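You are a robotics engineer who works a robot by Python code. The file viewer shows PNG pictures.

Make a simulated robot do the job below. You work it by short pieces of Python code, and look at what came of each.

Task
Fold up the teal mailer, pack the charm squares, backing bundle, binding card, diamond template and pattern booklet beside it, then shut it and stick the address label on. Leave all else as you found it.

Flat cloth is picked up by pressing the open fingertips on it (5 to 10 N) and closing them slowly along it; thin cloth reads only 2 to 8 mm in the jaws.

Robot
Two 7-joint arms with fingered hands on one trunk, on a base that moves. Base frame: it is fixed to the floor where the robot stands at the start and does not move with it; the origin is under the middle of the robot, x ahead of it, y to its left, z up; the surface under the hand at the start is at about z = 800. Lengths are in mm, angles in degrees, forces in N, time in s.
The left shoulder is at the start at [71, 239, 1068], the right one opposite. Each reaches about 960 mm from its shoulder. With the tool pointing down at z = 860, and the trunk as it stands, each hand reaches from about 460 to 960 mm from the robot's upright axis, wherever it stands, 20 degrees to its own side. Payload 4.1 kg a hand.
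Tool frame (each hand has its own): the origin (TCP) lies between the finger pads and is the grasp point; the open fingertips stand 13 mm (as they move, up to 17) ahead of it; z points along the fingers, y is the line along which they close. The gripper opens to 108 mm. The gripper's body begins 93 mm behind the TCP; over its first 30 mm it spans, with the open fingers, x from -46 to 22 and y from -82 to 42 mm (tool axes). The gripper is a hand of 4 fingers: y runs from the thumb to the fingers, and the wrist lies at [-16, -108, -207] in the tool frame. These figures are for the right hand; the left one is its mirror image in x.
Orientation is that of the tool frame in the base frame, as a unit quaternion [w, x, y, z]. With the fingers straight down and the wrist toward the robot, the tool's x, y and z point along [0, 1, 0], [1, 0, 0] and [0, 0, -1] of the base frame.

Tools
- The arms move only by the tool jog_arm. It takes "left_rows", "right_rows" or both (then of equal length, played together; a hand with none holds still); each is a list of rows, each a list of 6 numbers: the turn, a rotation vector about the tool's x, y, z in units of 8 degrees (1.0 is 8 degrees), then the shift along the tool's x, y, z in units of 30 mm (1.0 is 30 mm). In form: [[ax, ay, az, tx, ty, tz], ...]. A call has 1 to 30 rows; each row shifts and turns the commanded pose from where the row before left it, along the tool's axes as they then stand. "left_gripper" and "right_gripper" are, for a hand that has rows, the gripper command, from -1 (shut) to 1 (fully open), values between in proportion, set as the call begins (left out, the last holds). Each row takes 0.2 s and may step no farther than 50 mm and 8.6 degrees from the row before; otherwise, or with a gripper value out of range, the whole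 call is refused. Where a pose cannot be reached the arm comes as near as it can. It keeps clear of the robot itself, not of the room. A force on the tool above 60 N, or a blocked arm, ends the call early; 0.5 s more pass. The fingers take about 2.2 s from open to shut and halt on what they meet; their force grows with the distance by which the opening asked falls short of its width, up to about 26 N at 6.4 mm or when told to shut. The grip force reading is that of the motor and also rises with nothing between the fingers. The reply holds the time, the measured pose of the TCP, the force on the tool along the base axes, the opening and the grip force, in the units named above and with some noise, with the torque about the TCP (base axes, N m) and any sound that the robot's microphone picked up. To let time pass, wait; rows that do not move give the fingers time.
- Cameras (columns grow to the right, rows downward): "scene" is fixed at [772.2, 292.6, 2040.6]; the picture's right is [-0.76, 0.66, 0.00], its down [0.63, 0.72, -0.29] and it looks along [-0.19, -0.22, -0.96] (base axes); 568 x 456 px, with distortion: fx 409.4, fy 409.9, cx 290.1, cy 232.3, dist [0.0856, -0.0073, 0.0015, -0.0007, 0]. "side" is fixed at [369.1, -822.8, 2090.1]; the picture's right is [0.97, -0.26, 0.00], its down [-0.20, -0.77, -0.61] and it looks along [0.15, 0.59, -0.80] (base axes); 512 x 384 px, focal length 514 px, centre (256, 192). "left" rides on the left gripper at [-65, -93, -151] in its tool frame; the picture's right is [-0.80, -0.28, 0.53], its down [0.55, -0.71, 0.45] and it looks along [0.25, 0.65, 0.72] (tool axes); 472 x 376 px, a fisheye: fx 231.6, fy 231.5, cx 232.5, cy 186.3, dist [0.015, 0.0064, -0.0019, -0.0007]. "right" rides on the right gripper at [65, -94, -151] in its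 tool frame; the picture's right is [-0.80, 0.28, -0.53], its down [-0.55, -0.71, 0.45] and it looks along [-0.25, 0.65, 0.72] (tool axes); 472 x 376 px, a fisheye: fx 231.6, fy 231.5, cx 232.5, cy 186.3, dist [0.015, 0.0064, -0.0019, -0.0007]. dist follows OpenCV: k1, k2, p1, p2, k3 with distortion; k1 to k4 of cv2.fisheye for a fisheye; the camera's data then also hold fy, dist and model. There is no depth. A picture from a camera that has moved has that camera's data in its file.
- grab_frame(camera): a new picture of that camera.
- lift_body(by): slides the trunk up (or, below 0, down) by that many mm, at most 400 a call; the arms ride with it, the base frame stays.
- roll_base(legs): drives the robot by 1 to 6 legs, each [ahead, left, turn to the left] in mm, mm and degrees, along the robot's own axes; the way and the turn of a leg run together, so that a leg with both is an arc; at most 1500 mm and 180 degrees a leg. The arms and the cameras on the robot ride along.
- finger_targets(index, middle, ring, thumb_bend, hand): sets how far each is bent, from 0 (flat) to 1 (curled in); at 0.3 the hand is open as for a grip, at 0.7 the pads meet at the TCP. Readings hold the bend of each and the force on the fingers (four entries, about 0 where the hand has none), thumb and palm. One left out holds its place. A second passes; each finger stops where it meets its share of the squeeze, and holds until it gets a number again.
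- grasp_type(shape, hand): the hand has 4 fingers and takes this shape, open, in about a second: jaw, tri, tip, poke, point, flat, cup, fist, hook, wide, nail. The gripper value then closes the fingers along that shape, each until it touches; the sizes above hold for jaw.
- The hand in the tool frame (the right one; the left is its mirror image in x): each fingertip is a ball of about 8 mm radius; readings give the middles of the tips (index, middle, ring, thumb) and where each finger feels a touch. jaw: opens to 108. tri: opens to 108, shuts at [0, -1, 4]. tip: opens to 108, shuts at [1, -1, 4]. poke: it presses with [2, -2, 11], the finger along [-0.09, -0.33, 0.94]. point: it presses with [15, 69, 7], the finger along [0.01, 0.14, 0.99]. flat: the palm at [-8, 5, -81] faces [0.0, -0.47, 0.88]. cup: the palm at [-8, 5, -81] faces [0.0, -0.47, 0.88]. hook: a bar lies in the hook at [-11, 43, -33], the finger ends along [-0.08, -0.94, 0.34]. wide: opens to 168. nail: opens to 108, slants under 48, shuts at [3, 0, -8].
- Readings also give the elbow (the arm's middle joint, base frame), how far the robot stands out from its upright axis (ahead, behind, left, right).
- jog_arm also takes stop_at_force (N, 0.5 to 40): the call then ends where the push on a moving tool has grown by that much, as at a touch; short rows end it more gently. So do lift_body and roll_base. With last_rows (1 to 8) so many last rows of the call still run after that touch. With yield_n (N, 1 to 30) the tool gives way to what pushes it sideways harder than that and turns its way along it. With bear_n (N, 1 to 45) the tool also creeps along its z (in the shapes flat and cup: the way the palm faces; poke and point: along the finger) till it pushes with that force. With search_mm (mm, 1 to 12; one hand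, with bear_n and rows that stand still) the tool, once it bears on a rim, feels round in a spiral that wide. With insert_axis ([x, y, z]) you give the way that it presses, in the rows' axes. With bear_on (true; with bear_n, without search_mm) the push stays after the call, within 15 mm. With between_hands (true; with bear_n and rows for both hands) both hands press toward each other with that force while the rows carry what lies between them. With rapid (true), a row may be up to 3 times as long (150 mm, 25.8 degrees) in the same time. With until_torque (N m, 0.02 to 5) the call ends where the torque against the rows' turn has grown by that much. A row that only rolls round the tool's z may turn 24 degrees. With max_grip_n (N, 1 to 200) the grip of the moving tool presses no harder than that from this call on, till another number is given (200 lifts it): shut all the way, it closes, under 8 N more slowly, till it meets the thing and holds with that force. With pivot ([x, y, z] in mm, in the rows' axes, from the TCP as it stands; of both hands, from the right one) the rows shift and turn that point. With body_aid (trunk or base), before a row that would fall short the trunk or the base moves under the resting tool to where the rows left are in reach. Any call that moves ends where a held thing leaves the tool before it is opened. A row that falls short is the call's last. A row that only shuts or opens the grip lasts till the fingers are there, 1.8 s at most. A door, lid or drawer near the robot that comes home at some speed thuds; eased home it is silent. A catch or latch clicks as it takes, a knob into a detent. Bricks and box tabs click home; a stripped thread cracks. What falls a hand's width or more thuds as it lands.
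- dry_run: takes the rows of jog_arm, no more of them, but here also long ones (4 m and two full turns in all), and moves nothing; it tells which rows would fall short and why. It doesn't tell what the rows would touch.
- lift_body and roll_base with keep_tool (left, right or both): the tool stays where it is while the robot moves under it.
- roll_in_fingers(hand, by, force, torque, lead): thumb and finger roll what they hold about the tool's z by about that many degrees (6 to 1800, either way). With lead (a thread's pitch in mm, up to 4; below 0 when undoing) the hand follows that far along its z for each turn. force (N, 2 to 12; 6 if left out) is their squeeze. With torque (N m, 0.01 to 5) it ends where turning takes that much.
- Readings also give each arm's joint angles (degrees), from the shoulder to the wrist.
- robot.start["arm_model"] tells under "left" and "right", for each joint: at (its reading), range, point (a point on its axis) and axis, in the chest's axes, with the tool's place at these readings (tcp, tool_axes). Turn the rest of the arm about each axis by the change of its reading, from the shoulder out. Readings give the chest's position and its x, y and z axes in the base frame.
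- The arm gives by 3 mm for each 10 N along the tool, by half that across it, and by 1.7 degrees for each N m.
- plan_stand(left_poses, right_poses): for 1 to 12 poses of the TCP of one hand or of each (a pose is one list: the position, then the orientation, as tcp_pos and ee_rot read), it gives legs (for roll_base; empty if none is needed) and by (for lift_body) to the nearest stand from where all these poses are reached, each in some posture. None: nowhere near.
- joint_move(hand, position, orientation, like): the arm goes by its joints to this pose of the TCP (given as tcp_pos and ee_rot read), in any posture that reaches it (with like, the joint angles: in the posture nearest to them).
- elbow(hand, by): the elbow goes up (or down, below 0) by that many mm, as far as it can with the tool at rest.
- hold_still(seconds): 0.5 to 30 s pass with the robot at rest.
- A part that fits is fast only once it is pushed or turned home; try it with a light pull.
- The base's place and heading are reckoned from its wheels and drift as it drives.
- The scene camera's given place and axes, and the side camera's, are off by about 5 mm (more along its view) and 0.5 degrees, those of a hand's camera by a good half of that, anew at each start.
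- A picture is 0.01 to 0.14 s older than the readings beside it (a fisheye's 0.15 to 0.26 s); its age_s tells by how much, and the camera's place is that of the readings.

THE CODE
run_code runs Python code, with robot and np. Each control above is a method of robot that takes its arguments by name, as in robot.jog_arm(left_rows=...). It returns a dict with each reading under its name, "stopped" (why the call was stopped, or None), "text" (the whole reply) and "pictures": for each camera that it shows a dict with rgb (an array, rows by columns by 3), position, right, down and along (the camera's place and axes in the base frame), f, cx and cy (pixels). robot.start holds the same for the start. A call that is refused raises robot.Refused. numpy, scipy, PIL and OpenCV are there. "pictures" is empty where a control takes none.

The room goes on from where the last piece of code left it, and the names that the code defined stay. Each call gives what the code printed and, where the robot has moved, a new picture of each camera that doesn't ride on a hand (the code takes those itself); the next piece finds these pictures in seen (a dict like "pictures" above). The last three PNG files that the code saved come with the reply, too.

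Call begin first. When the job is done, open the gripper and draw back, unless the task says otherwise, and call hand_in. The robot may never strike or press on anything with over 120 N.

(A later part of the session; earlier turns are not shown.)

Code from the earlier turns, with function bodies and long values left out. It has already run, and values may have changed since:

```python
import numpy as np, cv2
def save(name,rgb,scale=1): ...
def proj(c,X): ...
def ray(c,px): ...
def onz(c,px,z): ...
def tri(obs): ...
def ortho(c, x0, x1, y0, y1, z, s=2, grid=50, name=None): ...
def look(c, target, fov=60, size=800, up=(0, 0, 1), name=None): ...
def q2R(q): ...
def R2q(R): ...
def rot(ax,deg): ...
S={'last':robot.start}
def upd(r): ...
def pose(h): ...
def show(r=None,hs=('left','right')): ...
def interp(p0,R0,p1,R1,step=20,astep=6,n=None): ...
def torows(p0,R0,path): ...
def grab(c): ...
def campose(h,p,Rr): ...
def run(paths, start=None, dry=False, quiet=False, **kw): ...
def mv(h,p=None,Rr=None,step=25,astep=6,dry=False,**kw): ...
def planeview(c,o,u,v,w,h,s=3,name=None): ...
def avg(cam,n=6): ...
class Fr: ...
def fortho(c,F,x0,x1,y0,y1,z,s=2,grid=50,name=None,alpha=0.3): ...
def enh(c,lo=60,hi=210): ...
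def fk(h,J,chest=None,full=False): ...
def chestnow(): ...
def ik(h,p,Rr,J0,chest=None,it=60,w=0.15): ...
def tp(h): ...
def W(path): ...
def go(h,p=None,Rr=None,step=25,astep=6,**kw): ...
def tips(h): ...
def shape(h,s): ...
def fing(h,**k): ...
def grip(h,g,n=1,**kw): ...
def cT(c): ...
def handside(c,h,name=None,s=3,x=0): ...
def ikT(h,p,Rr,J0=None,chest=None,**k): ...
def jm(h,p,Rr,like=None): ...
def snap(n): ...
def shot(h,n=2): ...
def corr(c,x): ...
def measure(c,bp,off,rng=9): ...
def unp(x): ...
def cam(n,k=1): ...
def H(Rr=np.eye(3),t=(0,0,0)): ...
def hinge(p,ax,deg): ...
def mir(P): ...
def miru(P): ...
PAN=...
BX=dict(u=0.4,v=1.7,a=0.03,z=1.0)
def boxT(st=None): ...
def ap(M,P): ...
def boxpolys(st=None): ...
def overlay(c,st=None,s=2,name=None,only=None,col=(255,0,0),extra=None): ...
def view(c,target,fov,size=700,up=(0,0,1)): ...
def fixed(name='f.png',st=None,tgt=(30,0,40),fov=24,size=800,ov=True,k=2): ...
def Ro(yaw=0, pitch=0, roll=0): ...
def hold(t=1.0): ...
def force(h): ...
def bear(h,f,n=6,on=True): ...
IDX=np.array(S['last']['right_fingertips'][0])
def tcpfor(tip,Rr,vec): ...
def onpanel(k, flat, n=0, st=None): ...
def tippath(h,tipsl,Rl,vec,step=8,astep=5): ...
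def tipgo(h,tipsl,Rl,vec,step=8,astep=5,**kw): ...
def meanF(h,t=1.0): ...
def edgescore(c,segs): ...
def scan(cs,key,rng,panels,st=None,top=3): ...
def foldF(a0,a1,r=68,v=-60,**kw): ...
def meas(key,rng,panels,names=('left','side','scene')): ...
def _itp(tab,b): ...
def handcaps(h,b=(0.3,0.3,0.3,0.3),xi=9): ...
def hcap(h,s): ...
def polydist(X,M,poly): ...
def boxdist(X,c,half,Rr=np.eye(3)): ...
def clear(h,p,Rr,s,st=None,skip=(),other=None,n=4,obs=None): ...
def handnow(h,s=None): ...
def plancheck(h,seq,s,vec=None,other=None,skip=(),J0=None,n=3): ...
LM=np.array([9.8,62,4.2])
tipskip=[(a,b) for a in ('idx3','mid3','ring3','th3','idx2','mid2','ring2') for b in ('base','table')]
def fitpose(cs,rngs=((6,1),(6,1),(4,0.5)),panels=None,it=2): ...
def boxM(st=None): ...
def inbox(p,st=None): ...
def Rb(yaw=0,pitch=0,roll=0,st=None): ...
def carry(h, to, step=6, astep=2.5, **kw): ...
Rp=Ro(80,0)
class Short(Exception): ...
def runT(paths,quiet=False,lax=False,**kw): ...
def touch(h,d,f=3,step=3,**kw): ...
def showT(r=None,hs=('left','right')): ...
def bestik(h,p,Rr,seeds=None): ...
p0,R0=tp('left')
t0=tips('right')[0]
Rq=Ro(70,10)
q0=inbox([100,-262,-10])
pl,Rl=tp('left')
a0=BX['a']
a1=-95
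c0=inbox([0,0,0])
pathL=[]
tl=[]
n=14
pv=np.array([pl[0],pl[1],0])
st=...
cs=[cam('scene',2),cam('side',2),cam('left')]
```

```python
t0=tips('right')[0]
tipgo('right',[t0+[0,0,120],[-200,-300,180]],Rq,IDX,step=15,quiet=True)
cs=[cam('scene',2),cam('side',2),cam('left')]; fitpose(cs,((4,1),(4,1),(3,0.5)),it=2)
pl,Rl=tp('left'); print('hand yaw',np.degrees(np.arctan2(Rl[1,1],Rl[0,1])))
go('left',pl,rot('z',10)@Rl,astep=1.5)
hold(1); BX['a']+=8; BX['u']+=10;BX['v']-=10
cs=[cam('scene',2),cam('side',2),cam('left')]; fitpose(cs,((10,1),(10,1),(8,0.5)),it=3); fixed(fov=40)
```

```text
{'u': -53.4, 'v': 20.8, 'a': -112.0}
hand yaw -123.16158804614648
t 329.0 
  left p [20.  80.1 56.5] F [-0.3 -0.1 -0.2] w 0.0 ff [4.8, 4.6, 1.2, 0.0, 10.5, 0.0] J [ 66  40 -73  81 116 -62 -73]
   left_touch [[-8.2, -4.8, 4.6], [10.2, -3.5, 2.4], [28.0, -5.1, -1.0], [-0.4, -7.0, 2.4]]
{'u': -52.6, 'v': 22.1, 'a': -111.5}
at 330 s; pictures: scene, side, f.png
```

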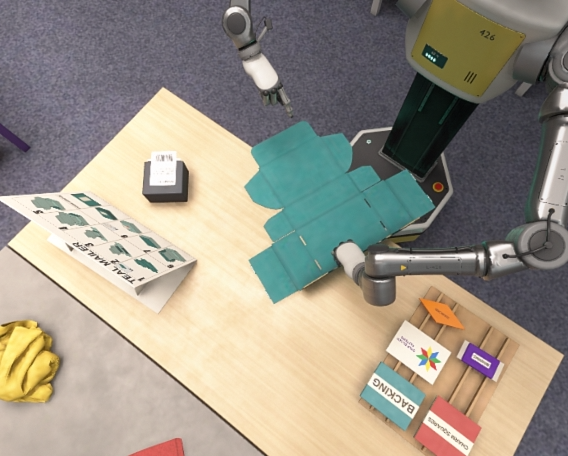

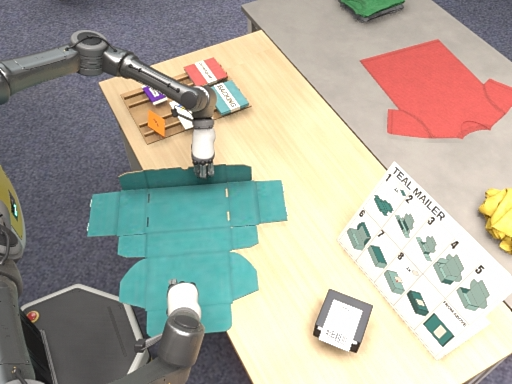

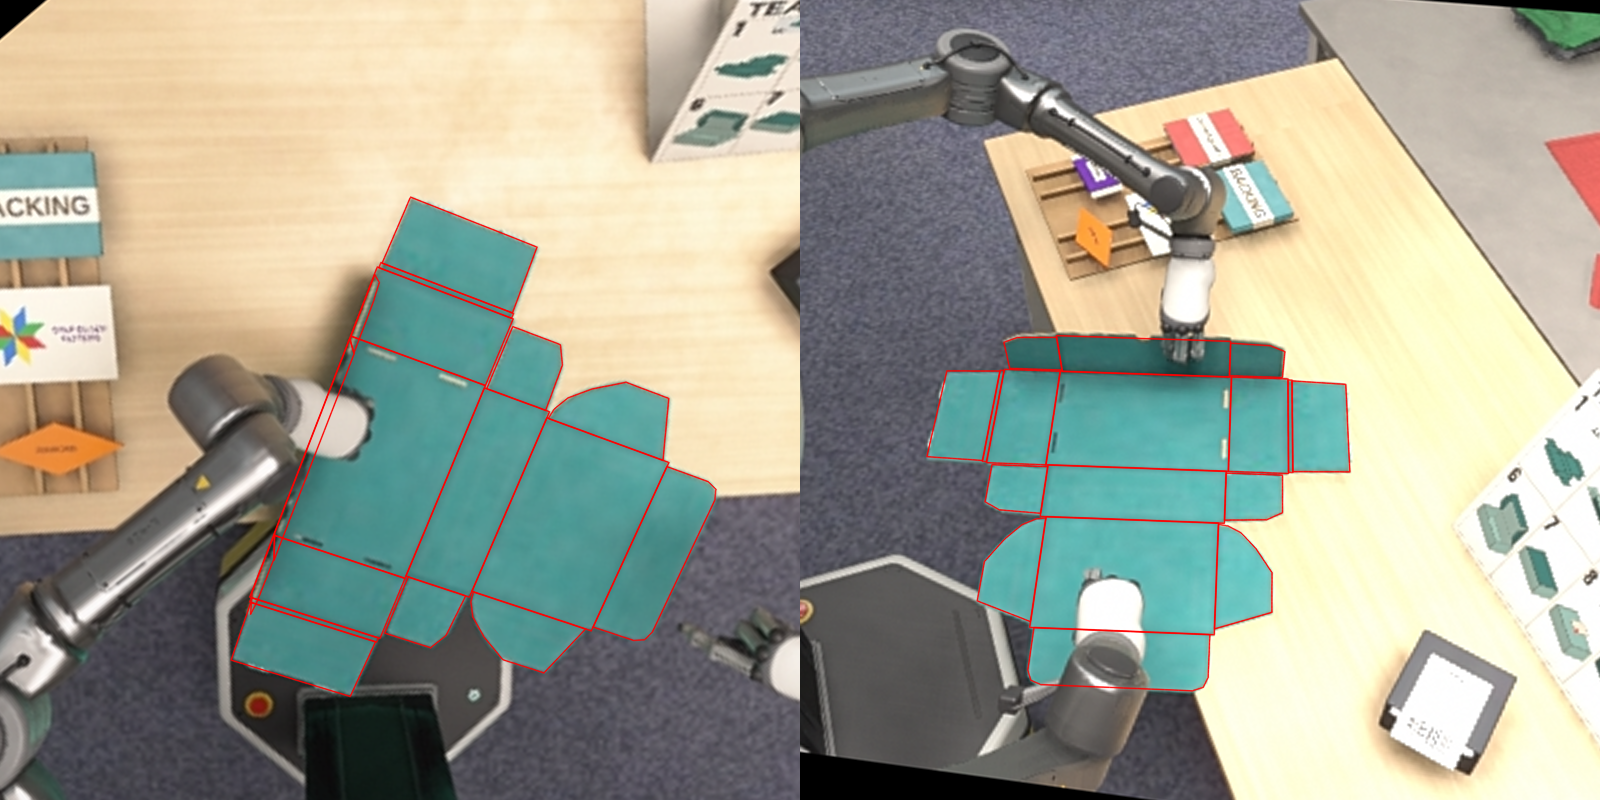

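```python
def yawof(h):
    p,Rr=tp(h); return np.degrees(np.arctan2(Rr[1,1]+Rr[1,2],Rr[0,1]+Rr[0,2]))
pl,Rl=tp('left')
go('left',pl+[0,0,-1],Ro(-94,4),astep=1.5)
hold(1.5); BX['a']=-101; c=np.array([pl[0],pl[1],0])-rot('z',-101)@np.array([-81,45,0]); BX['u'],BX['v']=c[:2]
cs=[cam('scene',2),cam('side',2),cam('left')]; fitpose(cs,((10,1),(10,1),(8,0.5)),it=3)
go('left',tp('left')[0],Rb(0,4),astep=1.5)
cs=[cam('scene',2),cam('side',2),cam('left')]; fitpose(cs,((5,1),(5,1),(3,0.5)),it=3); fixed(fov=40)
Pq=boxpolys(); A=0;M=0
for k,q in Pq.items():
    fl=np.array(PAN[k][3],float); ar=abs(np.sum(fl[:,0]*np.roll(fl[:,1],-1)-fl[:,1]*np.roll(fl[:,0],-1)))/2; A+=ar; M=M+ar*q.mean(0)
print('COM',M/A,A)
```

```text
t 333.1 
  left p [18.2 80.6 55.5] F [0.8 0.4 2.2] w 0.0 ff [2.0, 6.7, 2.6, 0.0, 10.9, 0.0] J [ 66  46 -78  92 109 -44 -50]
   left_touch [[-8.0, -4.7, 3.2], [9.1, -4.0, 3.0], [28.3, -2.6, -0.8], [-0.5, -6.6, 3.4]]
{'u': -38.9, 'v': 4.3, 'a': -98.0}
t 335.7 
  left p [19.4 79.7 53.6] F [0.2 0.4 0.6] w 0.0 ff [2.2, 6.7, 0.9, 0.1, 9.6, 0.0] J [ 65  45 -76  90 111 -48 -56]
   left_touch [[-8.4, -2.6, 5.1], [11.4, -4.3, 3.8], [26.9, -5.0, -1.2], [-0.1, -7.7, 3.1]]
{'u': -34.9, 'v': 1.3, 'a': -96.3}
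COM [-44.76725188 -88.07644944   7.85909321] 234320.0
at 336 s; pictures: scene, side, f.png
```

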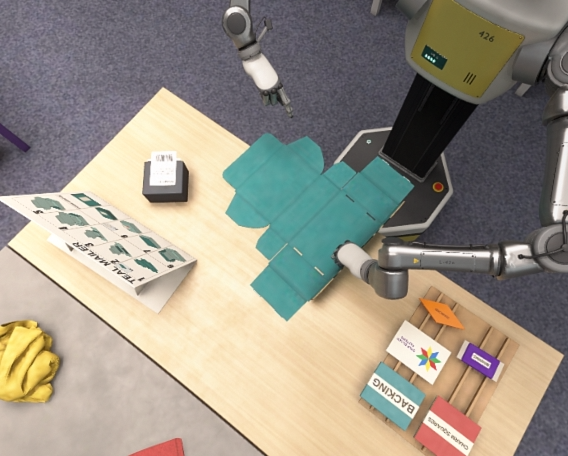

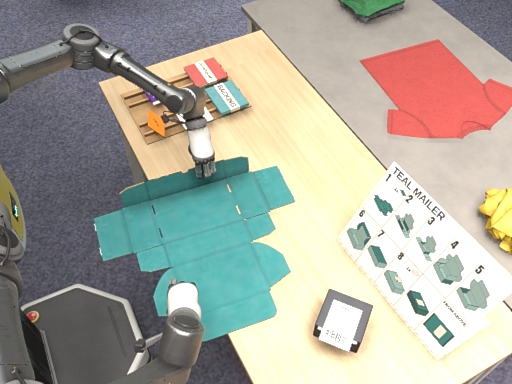

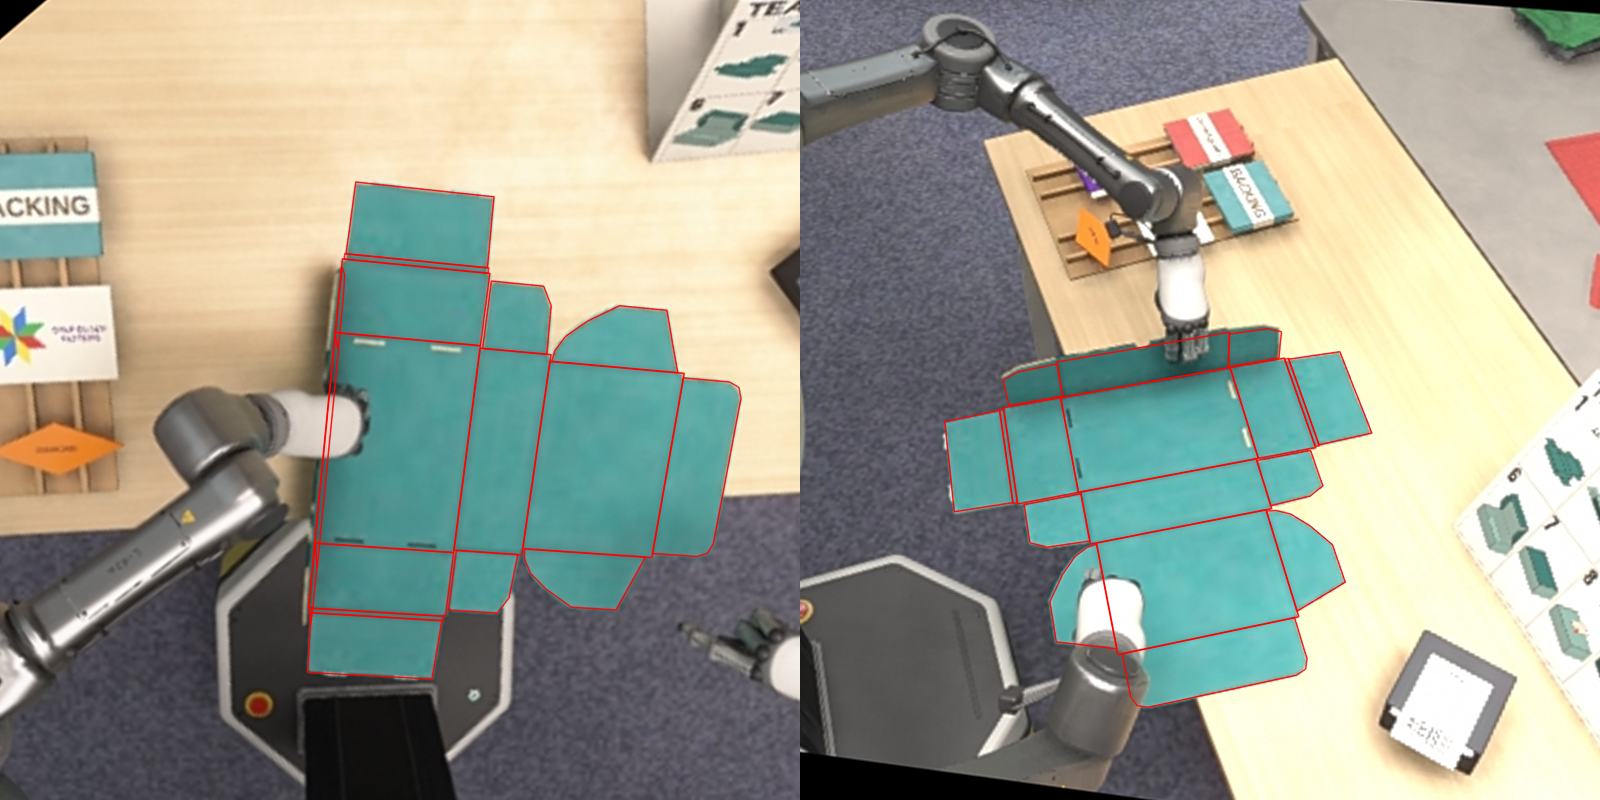

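```python
grip('left',0.3,max_grip_n=200); hold(1)
p0,R0=tp('left'); go('left',p0+[0,0,70],R0,quiet=True)
shape('left','jaw'); fing('left',thumb_bend=0.0); hold(1); print(S['last']['left_fingertips'],S['last']['left_bend'])
cs=[cam('scene',2),cam('side',2),cam('left')]; fitpose(cs,((5,1),(5,1),(3,0.5)),it=2); s=scan(cs,'F',np.arange(70,110,0.5),['F','FL','FR']); print(s); BX['F']=s[0][0]
for pt in (-4,0,4):
  for uu in (-15,-5,5):
    Rh=Rb(0,pt); th=inbox([uu,-10,11.3]); print(pt,uu,clear('left',tcpfor(th,Rh,LM),Rh,(.3,.3,.3,0),dict(B=125),skip=tipskip))
```

```text
[[-9.2, 61.5, 4.0], [10.5, 61.2, 4.4], [28.2, 62.3, 0.9], [9.7, -83.2, -8.6]] [0.31, 0.3, 0.3, 0.0]
{'u': -33.4, 'v': 0.3, 'a': -95.3}
[(84.0, 1530), (71.0, 131), (109.5, -899)]
-4 -15 [(9, 'th1', 'F'), (13, 'wrist', 'tuck'), (23, 'palm', 'lid'), (31, 'mid1', 'B')]
-4 -5 [(1, 'th1', 'F'), (4, 'wrist', 'tuck'), (14, 'palm', 'lid'), (21, 'mid1', 'B')]
-4 5 [(-8, 'th1', 'F'), (-5, 'wrist', 'tuck'), (6, 'palm', 'lid'), (12, 'mid1', 'B')]
0 -15 [(10, 'th1', 'F'), (30, 'palm', 'lid'), (30, 'th2', 'table'), (31, 'wrist', 'tuck')]
0 -5 [(2, 'th1', 'F'), (21, 'palm', 'lid'), (22, 'wrist', 'tuck'), (24, 'mid1', 'B')]
0 5 [(-7, 'th1', 'F'), (13, 'palm', 'lid'), (14, 'wrist', 'tuck'), (15, 'mid1', 'B')]
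4 -15 [(12, 'th1', 'F'), (21, 'th2', 'table'), (33, 'mid1', 'lid'), (36, 'idx1', 'base')]
4 -5 [(4, 'th1', 'F'), (21, 'th2', 'table'), (25, 'mid1', 'lid'), (28, 'mid1', 'B')]
4 5 [(-6, 'th1', 'F'), (17, 'mid1', 'lid'), (18, 'mid1', 'B'), (21, 'th2', 'table')]
at 343 s; pictures: scene, side
```

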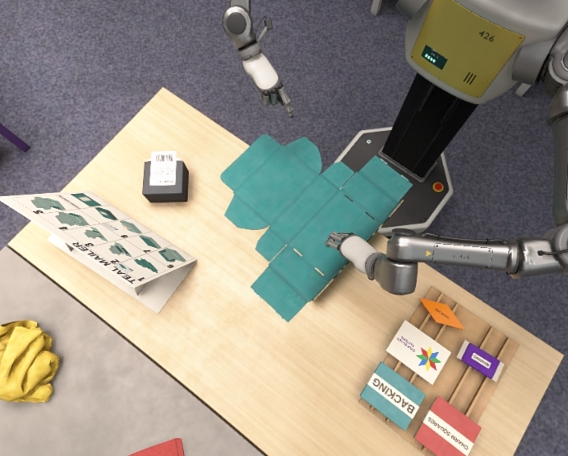

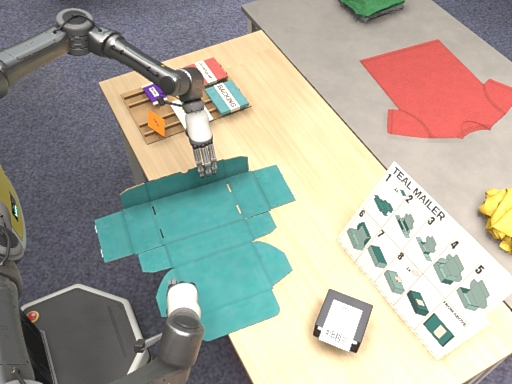

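```python
Rh=Rb(0,2); th=inbox([-14,-10,11.3])
tipgo('left',[th+[0,0,70],th+[0,0,10]],Rh,LM,step=12,stop_at_force=4,quiet=True)
touch('left',[0,0,-14],2,step=2,quiet=True); bear('left',22,8); print(tips('left').round(1))
oth=handnow('left')
BW=[(0,-270,35,75,110),(0,-270,35,75,-26),(0,-190,35,75,-26),(0,-104,35,75,-26),(0,-104,35,75,-8),(15,-104,35,70,-8),(30,-95,40,65,-8),(45,-70,50,60,-8),(60,-50,55,50,-8),(90,-40,65,40,-8),(122,-40,70,30,-8)]
def bw(a,v,yw,pt,n): st=dict(B=a); return (onpanel('B',(152,v),n,st),Ro(yw,pt),st)
seq=[bw(*b) for b in BW]
plancheck('right',seq,'point',IDX,other=oth,skip=[('idx3','B')])
tipgo('right',[s[0] for s in seq],[s[1] for s in seq],IDX,step=60,astep=15,dry=True)
```

```text
t 352.3 
  left p [-43.4  77.3   7.9] F [-0.5  6.1 23.2] w 130.8 ff [0.3, 22.4, 0.1, 0.0, 0.0, 0.0] J [ 62  48 -84 102  99 -35 -45]
   left_still pressing with 22
   left_touch [[-8.4, 61.2, 10.5], [6.8, 62.0, 11.1], None, None]
[[-58.3  16.8   8.3]
 [-39.6  17.   10. ]
 [-21.2  12.7  12.2]
 [-25.9 159.6  10.4]]
[-316 -126  112] [(101, 'ring2', 'DR'), (104, 'th2', 'BR'), (108, 'th2', 'Ri')] [-14  55 -73 120  44  63 -41] 0.0 24
[-316 -126  -24] [(62, 'idx3', 'BR'), (69, 'idx3', 'Ri'), (82, 'idx3', 'Rs')] [-15  37 -67  86  31  72 -23] 0.0 43
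[-237 -133  -24] [(16, 'idx3', 'BR'), (44, 'ring1', 'DR'), (64, 'idx3', 'R')] [-11  34 -59  82  30  67 -16] 0.0 48
[-151 -141  -24] [(14, 'idx2', 'B'), (15, 'idx1', 'DR'), (15, 'idx2', 'lid')] [ -4  31 -55  76  29  63  -9] 0.0 52
[-151 -141   -6] [(-4, 'idx2', 'B'), (-3, 'idx1', 'DR'), (-3, 'idx2', 'lid')] [ -6  32 -52  80  28  60  -8] 0.0 55
[-151 -141   12] [(-2, 'idx2', 'B'), (-1, 'idx2', 'DR'), (-1, 'idx2', 'lid')] [ -9  36 -50  92  30  49 -11] 0.0 52
[-142 -137   29] [(-1, 'idx2', 'B'), (1, 'idx2', 'lid'), (4, 'idx2', 'DR')] [ -8  41 -50  98  31  40  -8] 0.0 46
[-116 -130   44] [(2, 'idx2', 'B'), (3, 'idx2', 'lid'), (7, 'ring2', 'table')] [  1  48 -54  99  27  36   3] 0.0 45
[ -95 -119   57] [(3, 'idx2', 'B'), (4, 'idx2', 'lid'), (19, 'ring2', 'table')] [  7  54 -55 104  24  23  12] 0.0 40
[-82 -88  70] [(7, 'idx2', 'B'), (8, 'idx3', 'lid'), (42, 'th2', 'table')] [ 23  59 -68 105  15  17  29] 0.0 39
[-78 -51  64] [(8, 'idx3', 'lid'), (10, 'idx2', 'B'), (47, 'th2', 'table')] [ 37  60 -80 106   8   9  42] 0.0 38
every row is in reach
right fingertips at the last pose, as now bent (base frame): [[393.0, 48.0, 864.0], [405.0, -51.0, 879.0], [420.0, -58.0, 884.0], [391.0, 5.0, 873.0]]
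at 352 s; pictures: scene, side
```

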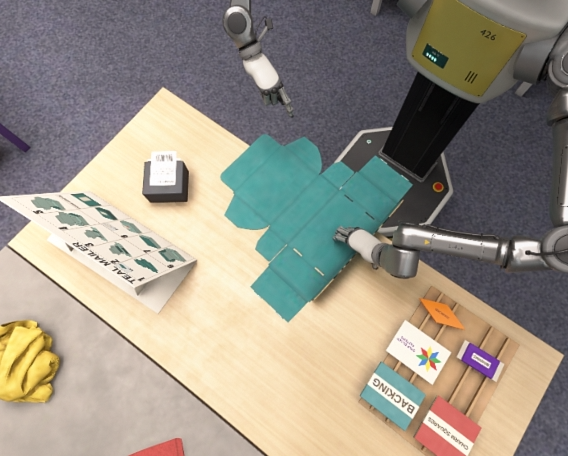

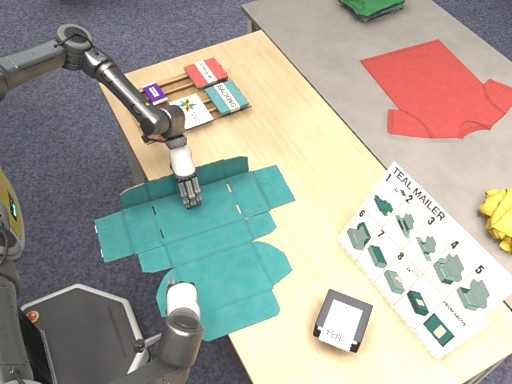

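```python
def bw(a,v,yw,pt,n,r=66): st=dict(B=a); return (onpanel('B',(84+r,v),n,st),Ro(yw,pt),st)
BW=[(0,-280,35,60,110),(0,-280,25,83,-24),(0,-190,20,83,-24),(0,-104,20,83,-24),(0,-104,20,83,-8),(15,-104,25,78,-8),(30,-98,35,70,-8),(45,-80,48,62,-8)]
seq=[bw(*b) for b in BW]
plancheck('right',seq,'point',IDX,other=oth,skip=[('idx3','B')])
r=tipgo('right',[s[0] for s in seq],[s[1] for s in seq],IDX,step=60,astep=15,dry=True)
if 'every row is in reach' in r['text']:
    tipgo('right',[s[0] for s in seq[:1]],[s[1] for s in seq[:1]],IDX,step=20,quiet=True)
    tipgo('right',[s[0] for s in seq[1:4]],[s[1] for s in seq[1:4]],IDX,step=12,stop_at_force=4)
    tipgo('right',[s[0] for s in seq[4:]],[s[1] for s in seq[4:]],IDX,step=6,astep=3,stop_at_force=14)
    cs=[cam('scene',2),cam('side',2),cam('left')]
    s=scan(cs,'B',np.arange(20,70,1),['B','BL','BR']); print(s); BX['B']=s[0][0]
    s=scan(cs,'lid',np.arange(-30,30,1),['lid','DL','DR','tuck']); print(s); BX['lid']=s[0][0]
    fixed(fov=40); overlay(cs[2],name='l.png')
```

```text
[-326 -123  112] [(120, 'th2', 'Ri'), (125, 'idx3', 'BR'), (127, 'ring2', 'DR')] [-14  65 -76 135  61  52 -57] 0.0 9
[-326 -123  -22] [(67, 'idx3', 'Ri'), (71, 'idx3', 'BR'), (86, 'idx3', 'Rs')] [-17  28 -64  77  30  84 -27] 0.0 31
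[-236 -132  -22] [(14, 'idx3', 'BR'), (48, 'idx3', 'DR'), (61, 'idx3', 'R')] [-14  23 -55  75  31  77 -24] 0.0 38
[-151 -139  -22] [(14, 'idx2', 'B'), (16, 'idx2', 'BR'), (17, 'idx2', 'lid')] [ -6  20 -50  69  32  73 -19] 0.0 42
[-151 -139   -6] [(-2, 'idx2', 'B'), (0, 'idx2', 'BR'), (3, 'idx2', 'lid')] [ -8  21 -49  74  31  70 -19] 0.0 44
[-151 -139   11] [(-1, 'idx2', 'B'), (1, 'idx2', 'BR'), (3, 'idx2', 'lid')] [-10  28 -49  85  32  60 -19] 0.0 51
[-144 -135   28] [(0, 'idx2', 'B'), (3, 'idx2', 'lid'), (4, 'idx2', 'DR')] [ -9  37 -50  96  33  46 -14] 0.0 48
[-126 -128   43] [(2, 'idx2', 'B'), (4, 'idx2', 'lid'), (16, 'ring2', 'table')] [ -1  47 -54  99  29  38  -1] 0.0 45
every row is in reach
right fingertips at the last pose, as now bent (base frame): [[363.0, -37.0, 843.0], [340.0, -127.0, 805.0], [350.0, -141.0, 807.0], [345.0, -75.0, 827.0]]
t 369.7 
  right p [-153.4 -155.4  -88.2] F [-0.4 -0.   0.1] w 103.8 ff [0.0, 0.0, 0.1, 0.1, 0.0, 0.0] J [ -4  23 -57  71  39  76 -23]
t 373.7 
  right p [-136.6 -166.3  -18.5] F [-1.5 -3.  -5.5] w 103.8 ff [5.5, 0.1, 0.0, 0.0, 0.1, 0.0] J [  3  51 -61 101  39  41  -8]
   right_touch [[20.4, 74.1, 4.5], None, None, None]
[(42.0, 335), (47.0, 261), (57.0, 201)]
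[(6.0, 1439), (3.0, 1116), (22.0, 348)]
at 374 s; pictures: scene, side, f.png, l.png
```

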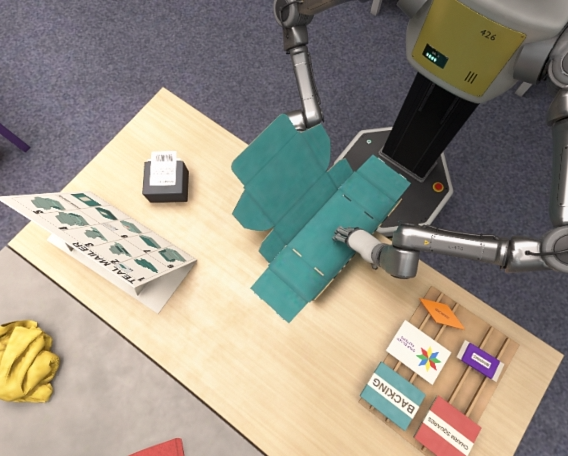

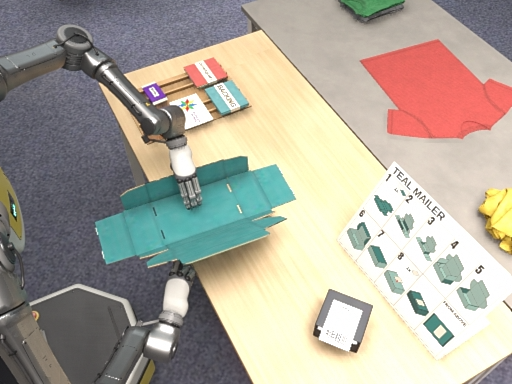

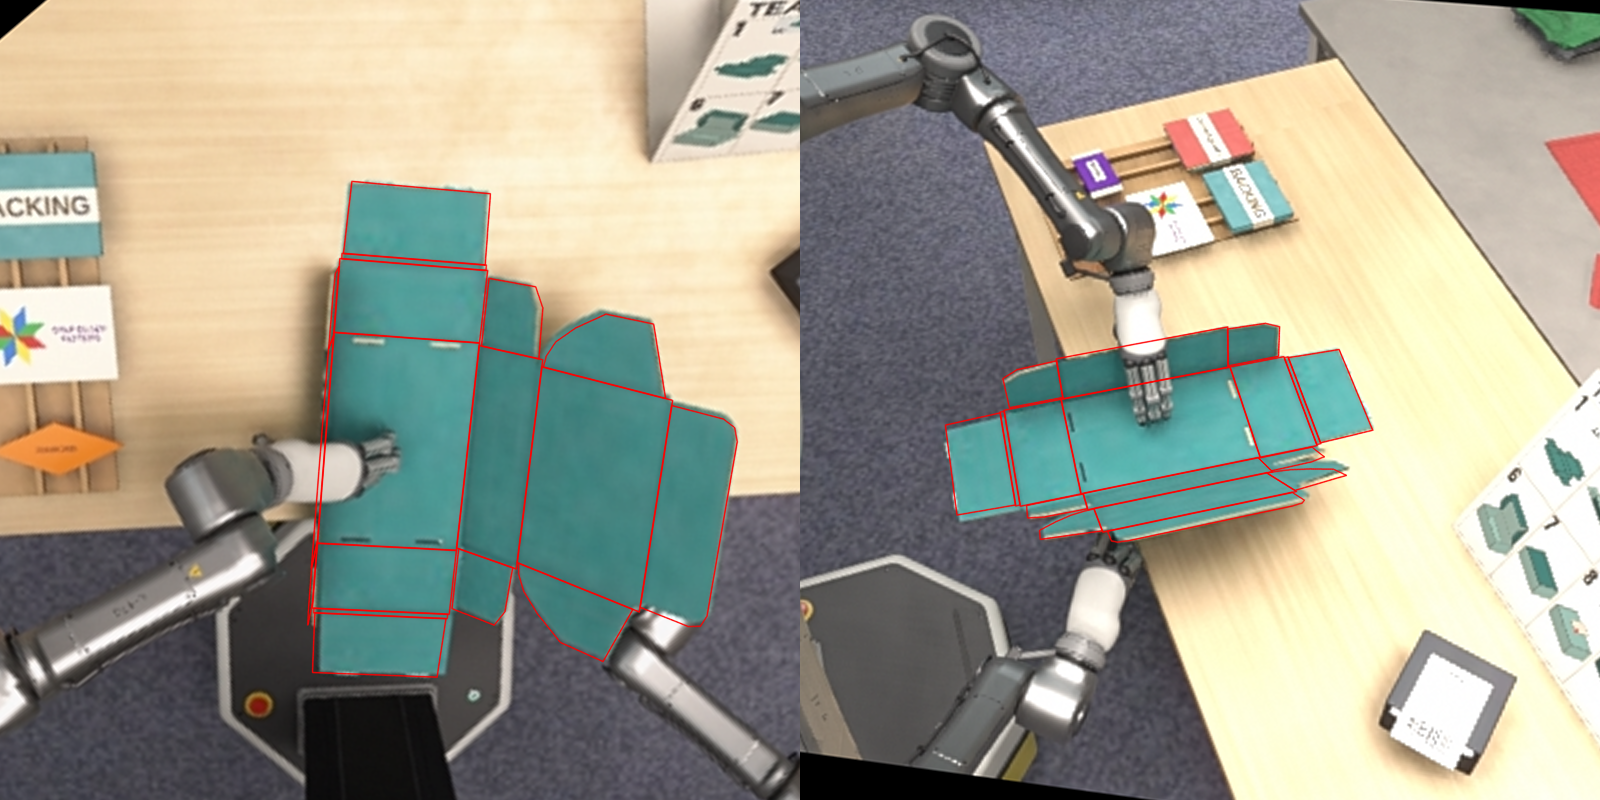

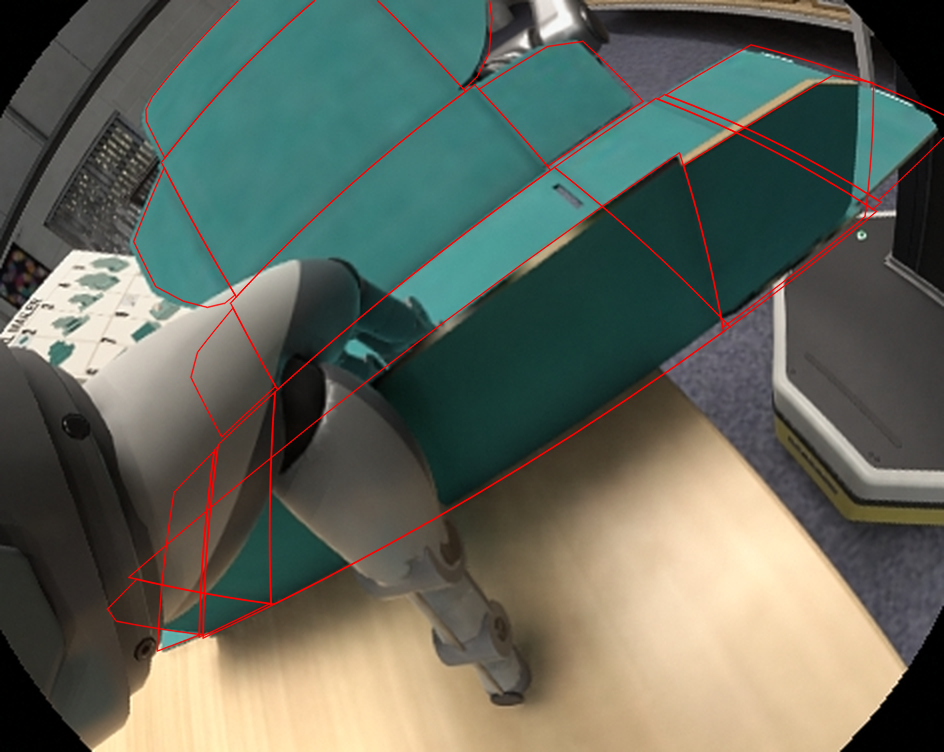

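```python
BX['lid']=0
ALLB=['B','BL','BR','lid','DL','DR','tuck']
BW=[(60,-55,55,50,-8),(75,-35,60,45,-8),(90,-25,65,40,-8),(105,-20,70,35,-8),(121,-20,70,30,-8)]
seq=[bw(*b) for b in BW]
tipgo('right',[s[0] for s in seq[:3]],[s[1] for s in seq[:3]],IDX,step=6,astep=3,stop_at_force=14)
cs=[cam('scene'),cam('side'),cam('left')]; fitpose(cs,((4,1),(4,1),(3,0.5)),panels=['base','L','Li','R','Ri'],it=2); print(scan(cs,'B',np.arange(70,110,1),ALLB))
seq=[bw(*b) for b in BW]
tipgo('right',[s[0] for s in seq[3:]],[s[1] for s in seq[3:]],IDX,step=5,astep=3,stop_at_force=10)
cs=[cam('scene'),cam('side'),cam('left')]; s=scan(cs,'B',np.arange(100,140,1),ALLB); print(s); fixed('a.png',{'B':s[0][0]},fov=40)
t=bw(70,-20,65,40,-8); tipgo('right',[bw(100,-20,70,35,-8)[0],t[0]],t[1],IDX,step=4,quiet=True); hold(2)
cs=[cam('scene'),cam('side'),cam('left')]; s=scan(cs,'B',np.arange(70,110,0.5),ALLB); print(s); BX['B']=s[0][0]
print(scan(cs,'lid',np.arange(-20,20,1),['lid','DL','DR','tuck']))
fixed(fov=40); overlay(cs[2],name='l.png');
```

```text
t 377.4 
  right p [ -74.6 -139.3   27.3] F [-1.2 -3.5 -0.5] w 0.0 ff [2.6, 0.0, 0.1, 0.0, 0.0, 0.0] J [ 30  62 -76 108  37  18  11]
   right_touch [[19.6, 74.2, 6.0], None, None, None]
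{'u': -30.9, 'v': -2.2, 'a': -94.3}
[(98.0, 3928), (101.0, 2728), (92.0, 1513)]
t 379.5 
  right p [ -61.9 -117.    29.5] F [-1.5 -2.9  2.2] w 103.8 ff [3.5, 0.0, 0.1, 0.1, 0.0, 0.0] J [ 45  61 -88 108  35  11  20]
   right_touch [[20.5, 73.5, 6.7], None, None, None]
[(100.0, 3424), (123.0, 1534), (133.0, 313)]
[(78.0, 3138), (100.5, 2329), (86.5, 908)]
[(0.0, 2410), (14.0, 538), (-20.0, 230)]
at 385 s; pictures: scene, side, a.png, f.png, l.png
```

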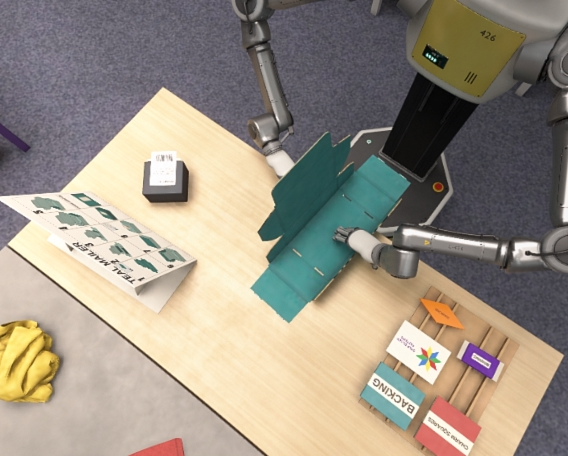

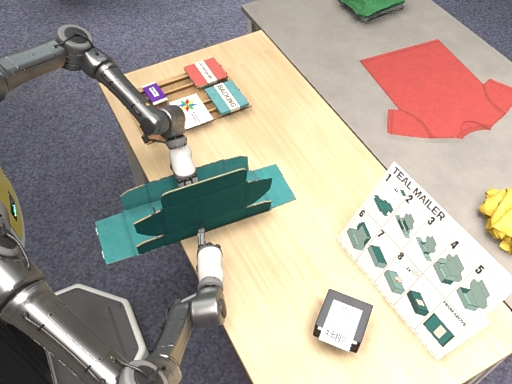

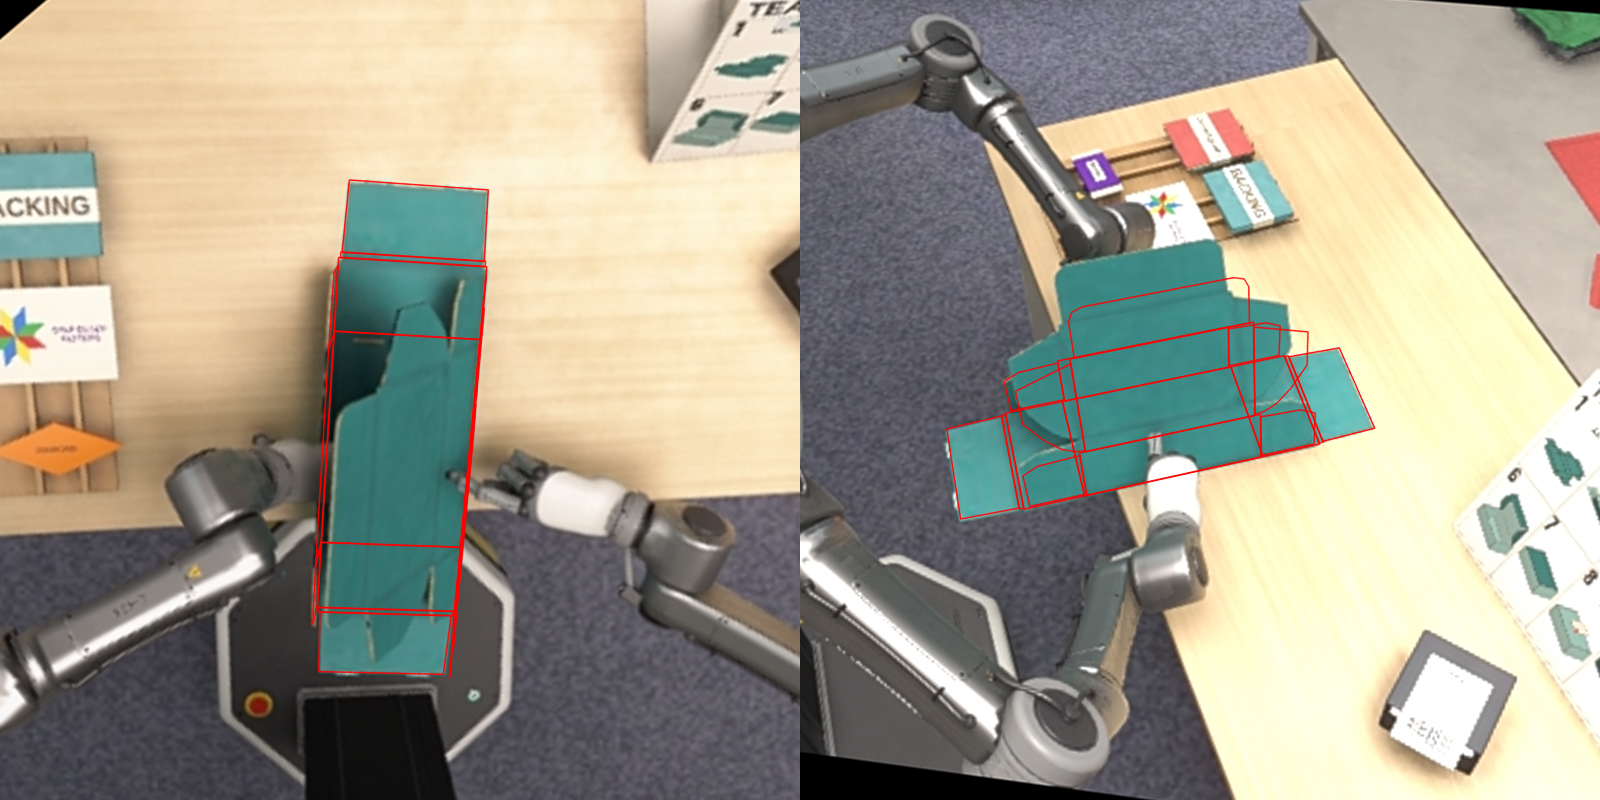

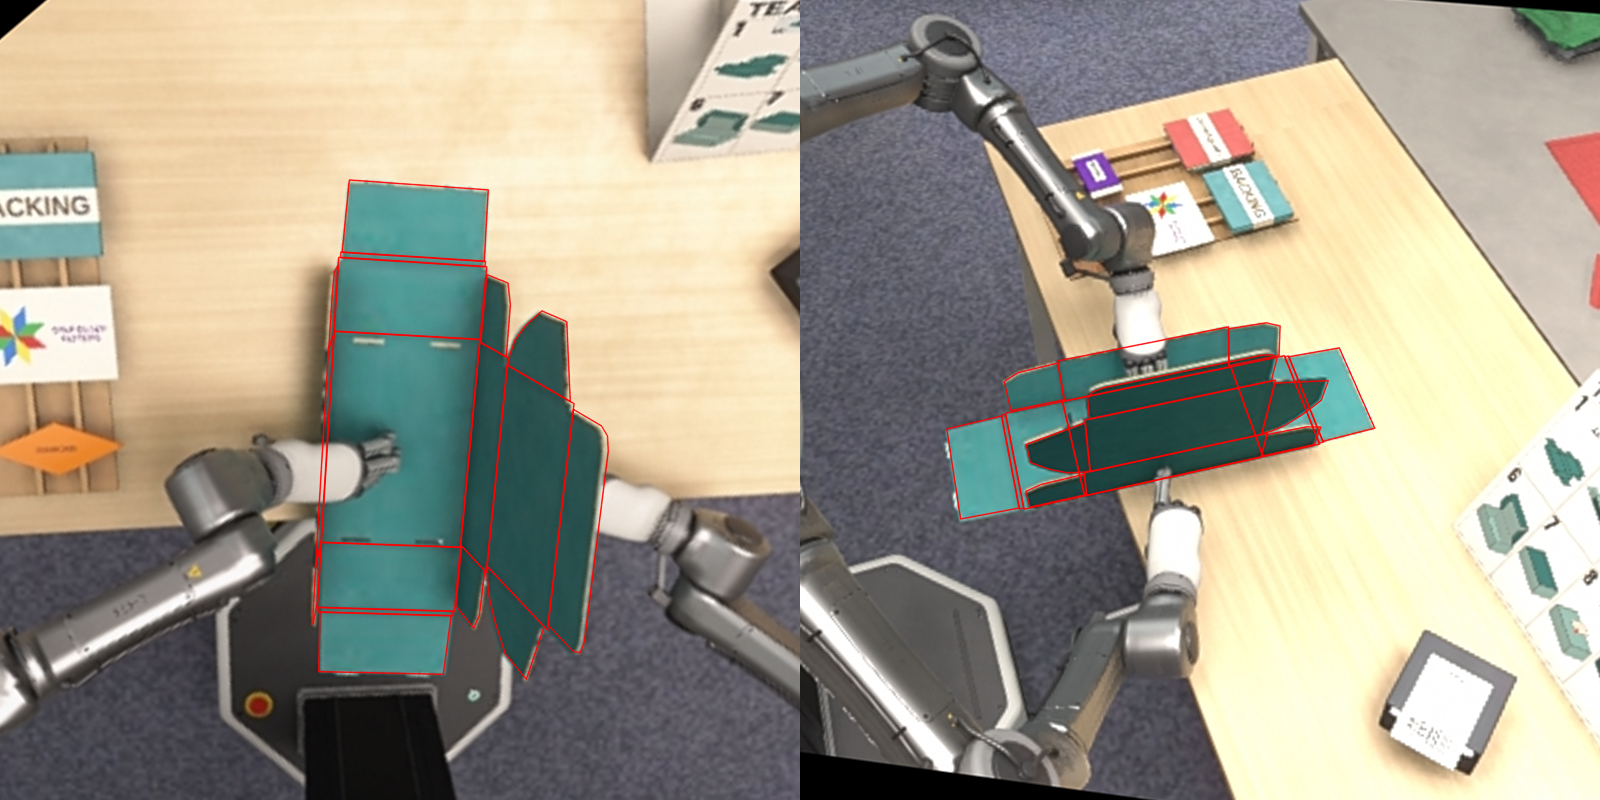

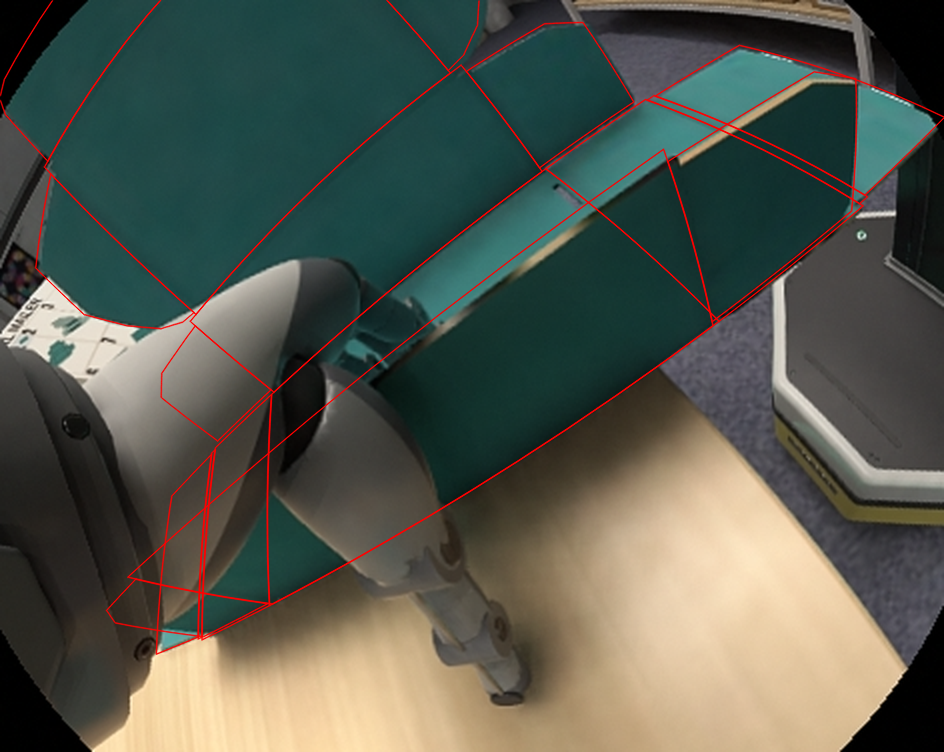

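```python
for pt in (-3,2,7):
  for uu in (-55,-45,-35,-25,-14):
    Rh=Rb(0,pt); th=inbox([uu,-10,10.5]); print(pt,uu,clear('left',tcpfor(th,Rh,LM),Rh,(.3,.3,.3,0),dict(B=137),skip=tipskip))
for pt in (5,15):
    Rh=Rb(0,pt); th=inbox([-96,-20,14]); print('stop',pt,clear('left',tcpfor(th,Rh,LM),Rh,(.3,.3,.3,1),dict(B=140),skip=tipskip,n=6))
```

```text
-3 -55 [(-1, 'wrist', 'tuck'), (4, 'idx1', 'F'), (17, 'palm', 'lid'), (36, 'th2', 'table')]
-3 -45 [(-11, 'wrist', 'tuck'), (11, 'palm', 'lid'), (13, 'palm', 'F'), (36, 'th2', 'table')]
-3 -35 [(-20, 'wrist', 'tuck'), (4, 'palm', 'lid'), (17, 'palm', 'F'), (36, 'th2', 'table')]
-3 -25 [(-30, 'wrist', 'tuck'), (-3, 'palm', 'lid'), (17, 'th1', 'F'), (27, 'mid1', 'B')]
-3 -14 [(-41, 'wrist', 'tuck'), (-11, 'palm', 'lid'), (8, 'th1', 'F'), (16, 'mid1', 'B')]
2 -55 [(-3, 'idx1', 'F'), (17, 'wrist', 'tuck'), (24, 'th2', 'table'), (25, 'palm', 'lid')]
2 -45 [(6, 'palm', 'F'), (8, 'wrist', 'tuck'), (19, 'palm', 'lid'), (24, 'th2', 'table')]
2 -35 [(-2, 'wrist', 'tuck'), (10, 'palm', 'F'), (12, 'palm', 'lid'), (24, 'th2', 'table')]
2 -25 [(-12, 'wrist', 'tuck'), (5, 'palm', 'lid'), (14, 'palm', 'F'), (24, 'th2', 'table')]
2 -14 [(-23, 'wrist', 'tuck'), (-3, 'palm', 'lid'), (10, 'th1', 'F'), (20, 'mid1', 'B')]
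7 -55 [(-10, 'idx1', 'F'), (13, 'th2', 'table'), (34, 'palm', 'lid'), (35, 'idx1', 'base')]
7 -45 [(-1, 'idx1', 'F'), (13, 'th2', 'table'), (27, 'palm', 'lid'), (27, 'wrist', 'tuck')]
7 -35 [(4, 'palm', 'F'), (13, 'th2', 'table'), (18, 'wrist', 'tuck'), (20, 'palm', 'lid')]
7 -25 [(6, 'palm', 'F'), (8, 'wrist', 'tuck'), (13, 'palm', 'lid'), (13, 'th2', 'table')]
7 -14 [(-2, 'wrist', 'tuck'), (6, 'palm', 'lid'), (9, 'palm', 'F'), (13, 'th2', 'table')]
stop 5 [(-9, 'mid2', 'F'), (28, 'th2', 'table'), (43, 'palm', 'lid'), (44, 'palm', 'tuck'), (47, 'idx1', 'base'), (76, 'idx2', 'FR')]
stop 15 [(-5, 'mid2', 'F'), (19, 'th2', 'table'), (47, 'idx1', 'base'), (60, 'palm', 'lid'), (60, 'palm', 'tuck'), (61, 'cam', 'tray')]
at 385 s; pictures: none, as the robot has not moved
```

```python
Rh=Rb(0,7); th=inbox([-29,-10,10.5])
t0=tips('left')[1]
tipgo('left',[t0+[0,0,10]],tp('left')[1],LM,quiet=True)
tipgo('left',[th+[0,0,8]],Rh,LM,step=5,astep=2,quiet=True)
touch('left',[0,0,-14],2,step=2,quiet=True); bear('left',16,8)
def pushB(a):
    seq=[bw(x,-20,70,np.interp(x,[80,135],[40,20]),-8) for x in np.arange(75,a,8).tolist()+[a]]
    tipgo('right',[s[0] for s in seq],[s[1] for s in seq],IDX,step=6,astep=3,stop_at_force=12); showT(hs=('left',))
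    cs=[cam('scene'),cam('side'),cam('left')]; s=scan(cs,'B',np.arange(115,150,1),ALLB); print(s); fixed('a.png',{'B':s[0][0]},fov=40)
    seq=seq[::-1]+[bw(68,-20,65,40,-8)]
    tipgo('right',[s[0] for s in seq],[s[1] for s in seq],IDX,step=3,astep=3,quiet=True); hold(2)
    cs=[cam('scene'),cam('side'),cam('left')]; s=scan(cs,'B',np.arange(70,97,0.5),ALLB); print(s); BX['B']=s[0][0]
    print(scan(cs,'lid',np.arange(-20,8,1),['lid','DL','DR','tuck']))
    fixed(fov=40); overlay(cs[2],name='l.png');
pushB(134)
```

```text
t 390.6 
  left p [-41.3  90.4   7.7] F [-0.5  4.2 15.6] w 130.2 ff [0.0, 9.9, 0.0, 0.0, 6.1, 0.0] J [ 59  50 -81 101 103 -36 -49]
   left_still pressing with 16
   left_touch [None, [10.7, 65.6, 11.9], None, [10.2, -81.9, -1.5]]
t 394.4 
  right p [ -61.5 -110.3   31.8] F [ 0.1 -2.7  2.3] w 103.8 ff [3.3, 0.0, 0.1, 0.1, 0.0, 0.0] J [ 51  61 -92 112  32  -1  26]
   right_touch [[20.9, 73.7, 5.5], None, None, None]
t 394.4 
  left p [-42.5  89.3   6.8] F [-1.2  5.2 17.1] w 132.1 ff [0.1, 10.7, 0.1, 0.1, 6.2, 0.0] J [ 59  50 -80 101 104 -36 -50]
   left_still pressing with 16
   left_touch [None, [11.0, 65.1, 11.5], None, [9.4, -84.2, -2.3]]
[(136.0, 1104)]
[(96.5, 3256), (87.0, 674), (70.0, 23)]
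[(5.0, 4563), (-15.0, 157)]
at 404 s; pictures: scene, side, a.png, f.png, l.png
```

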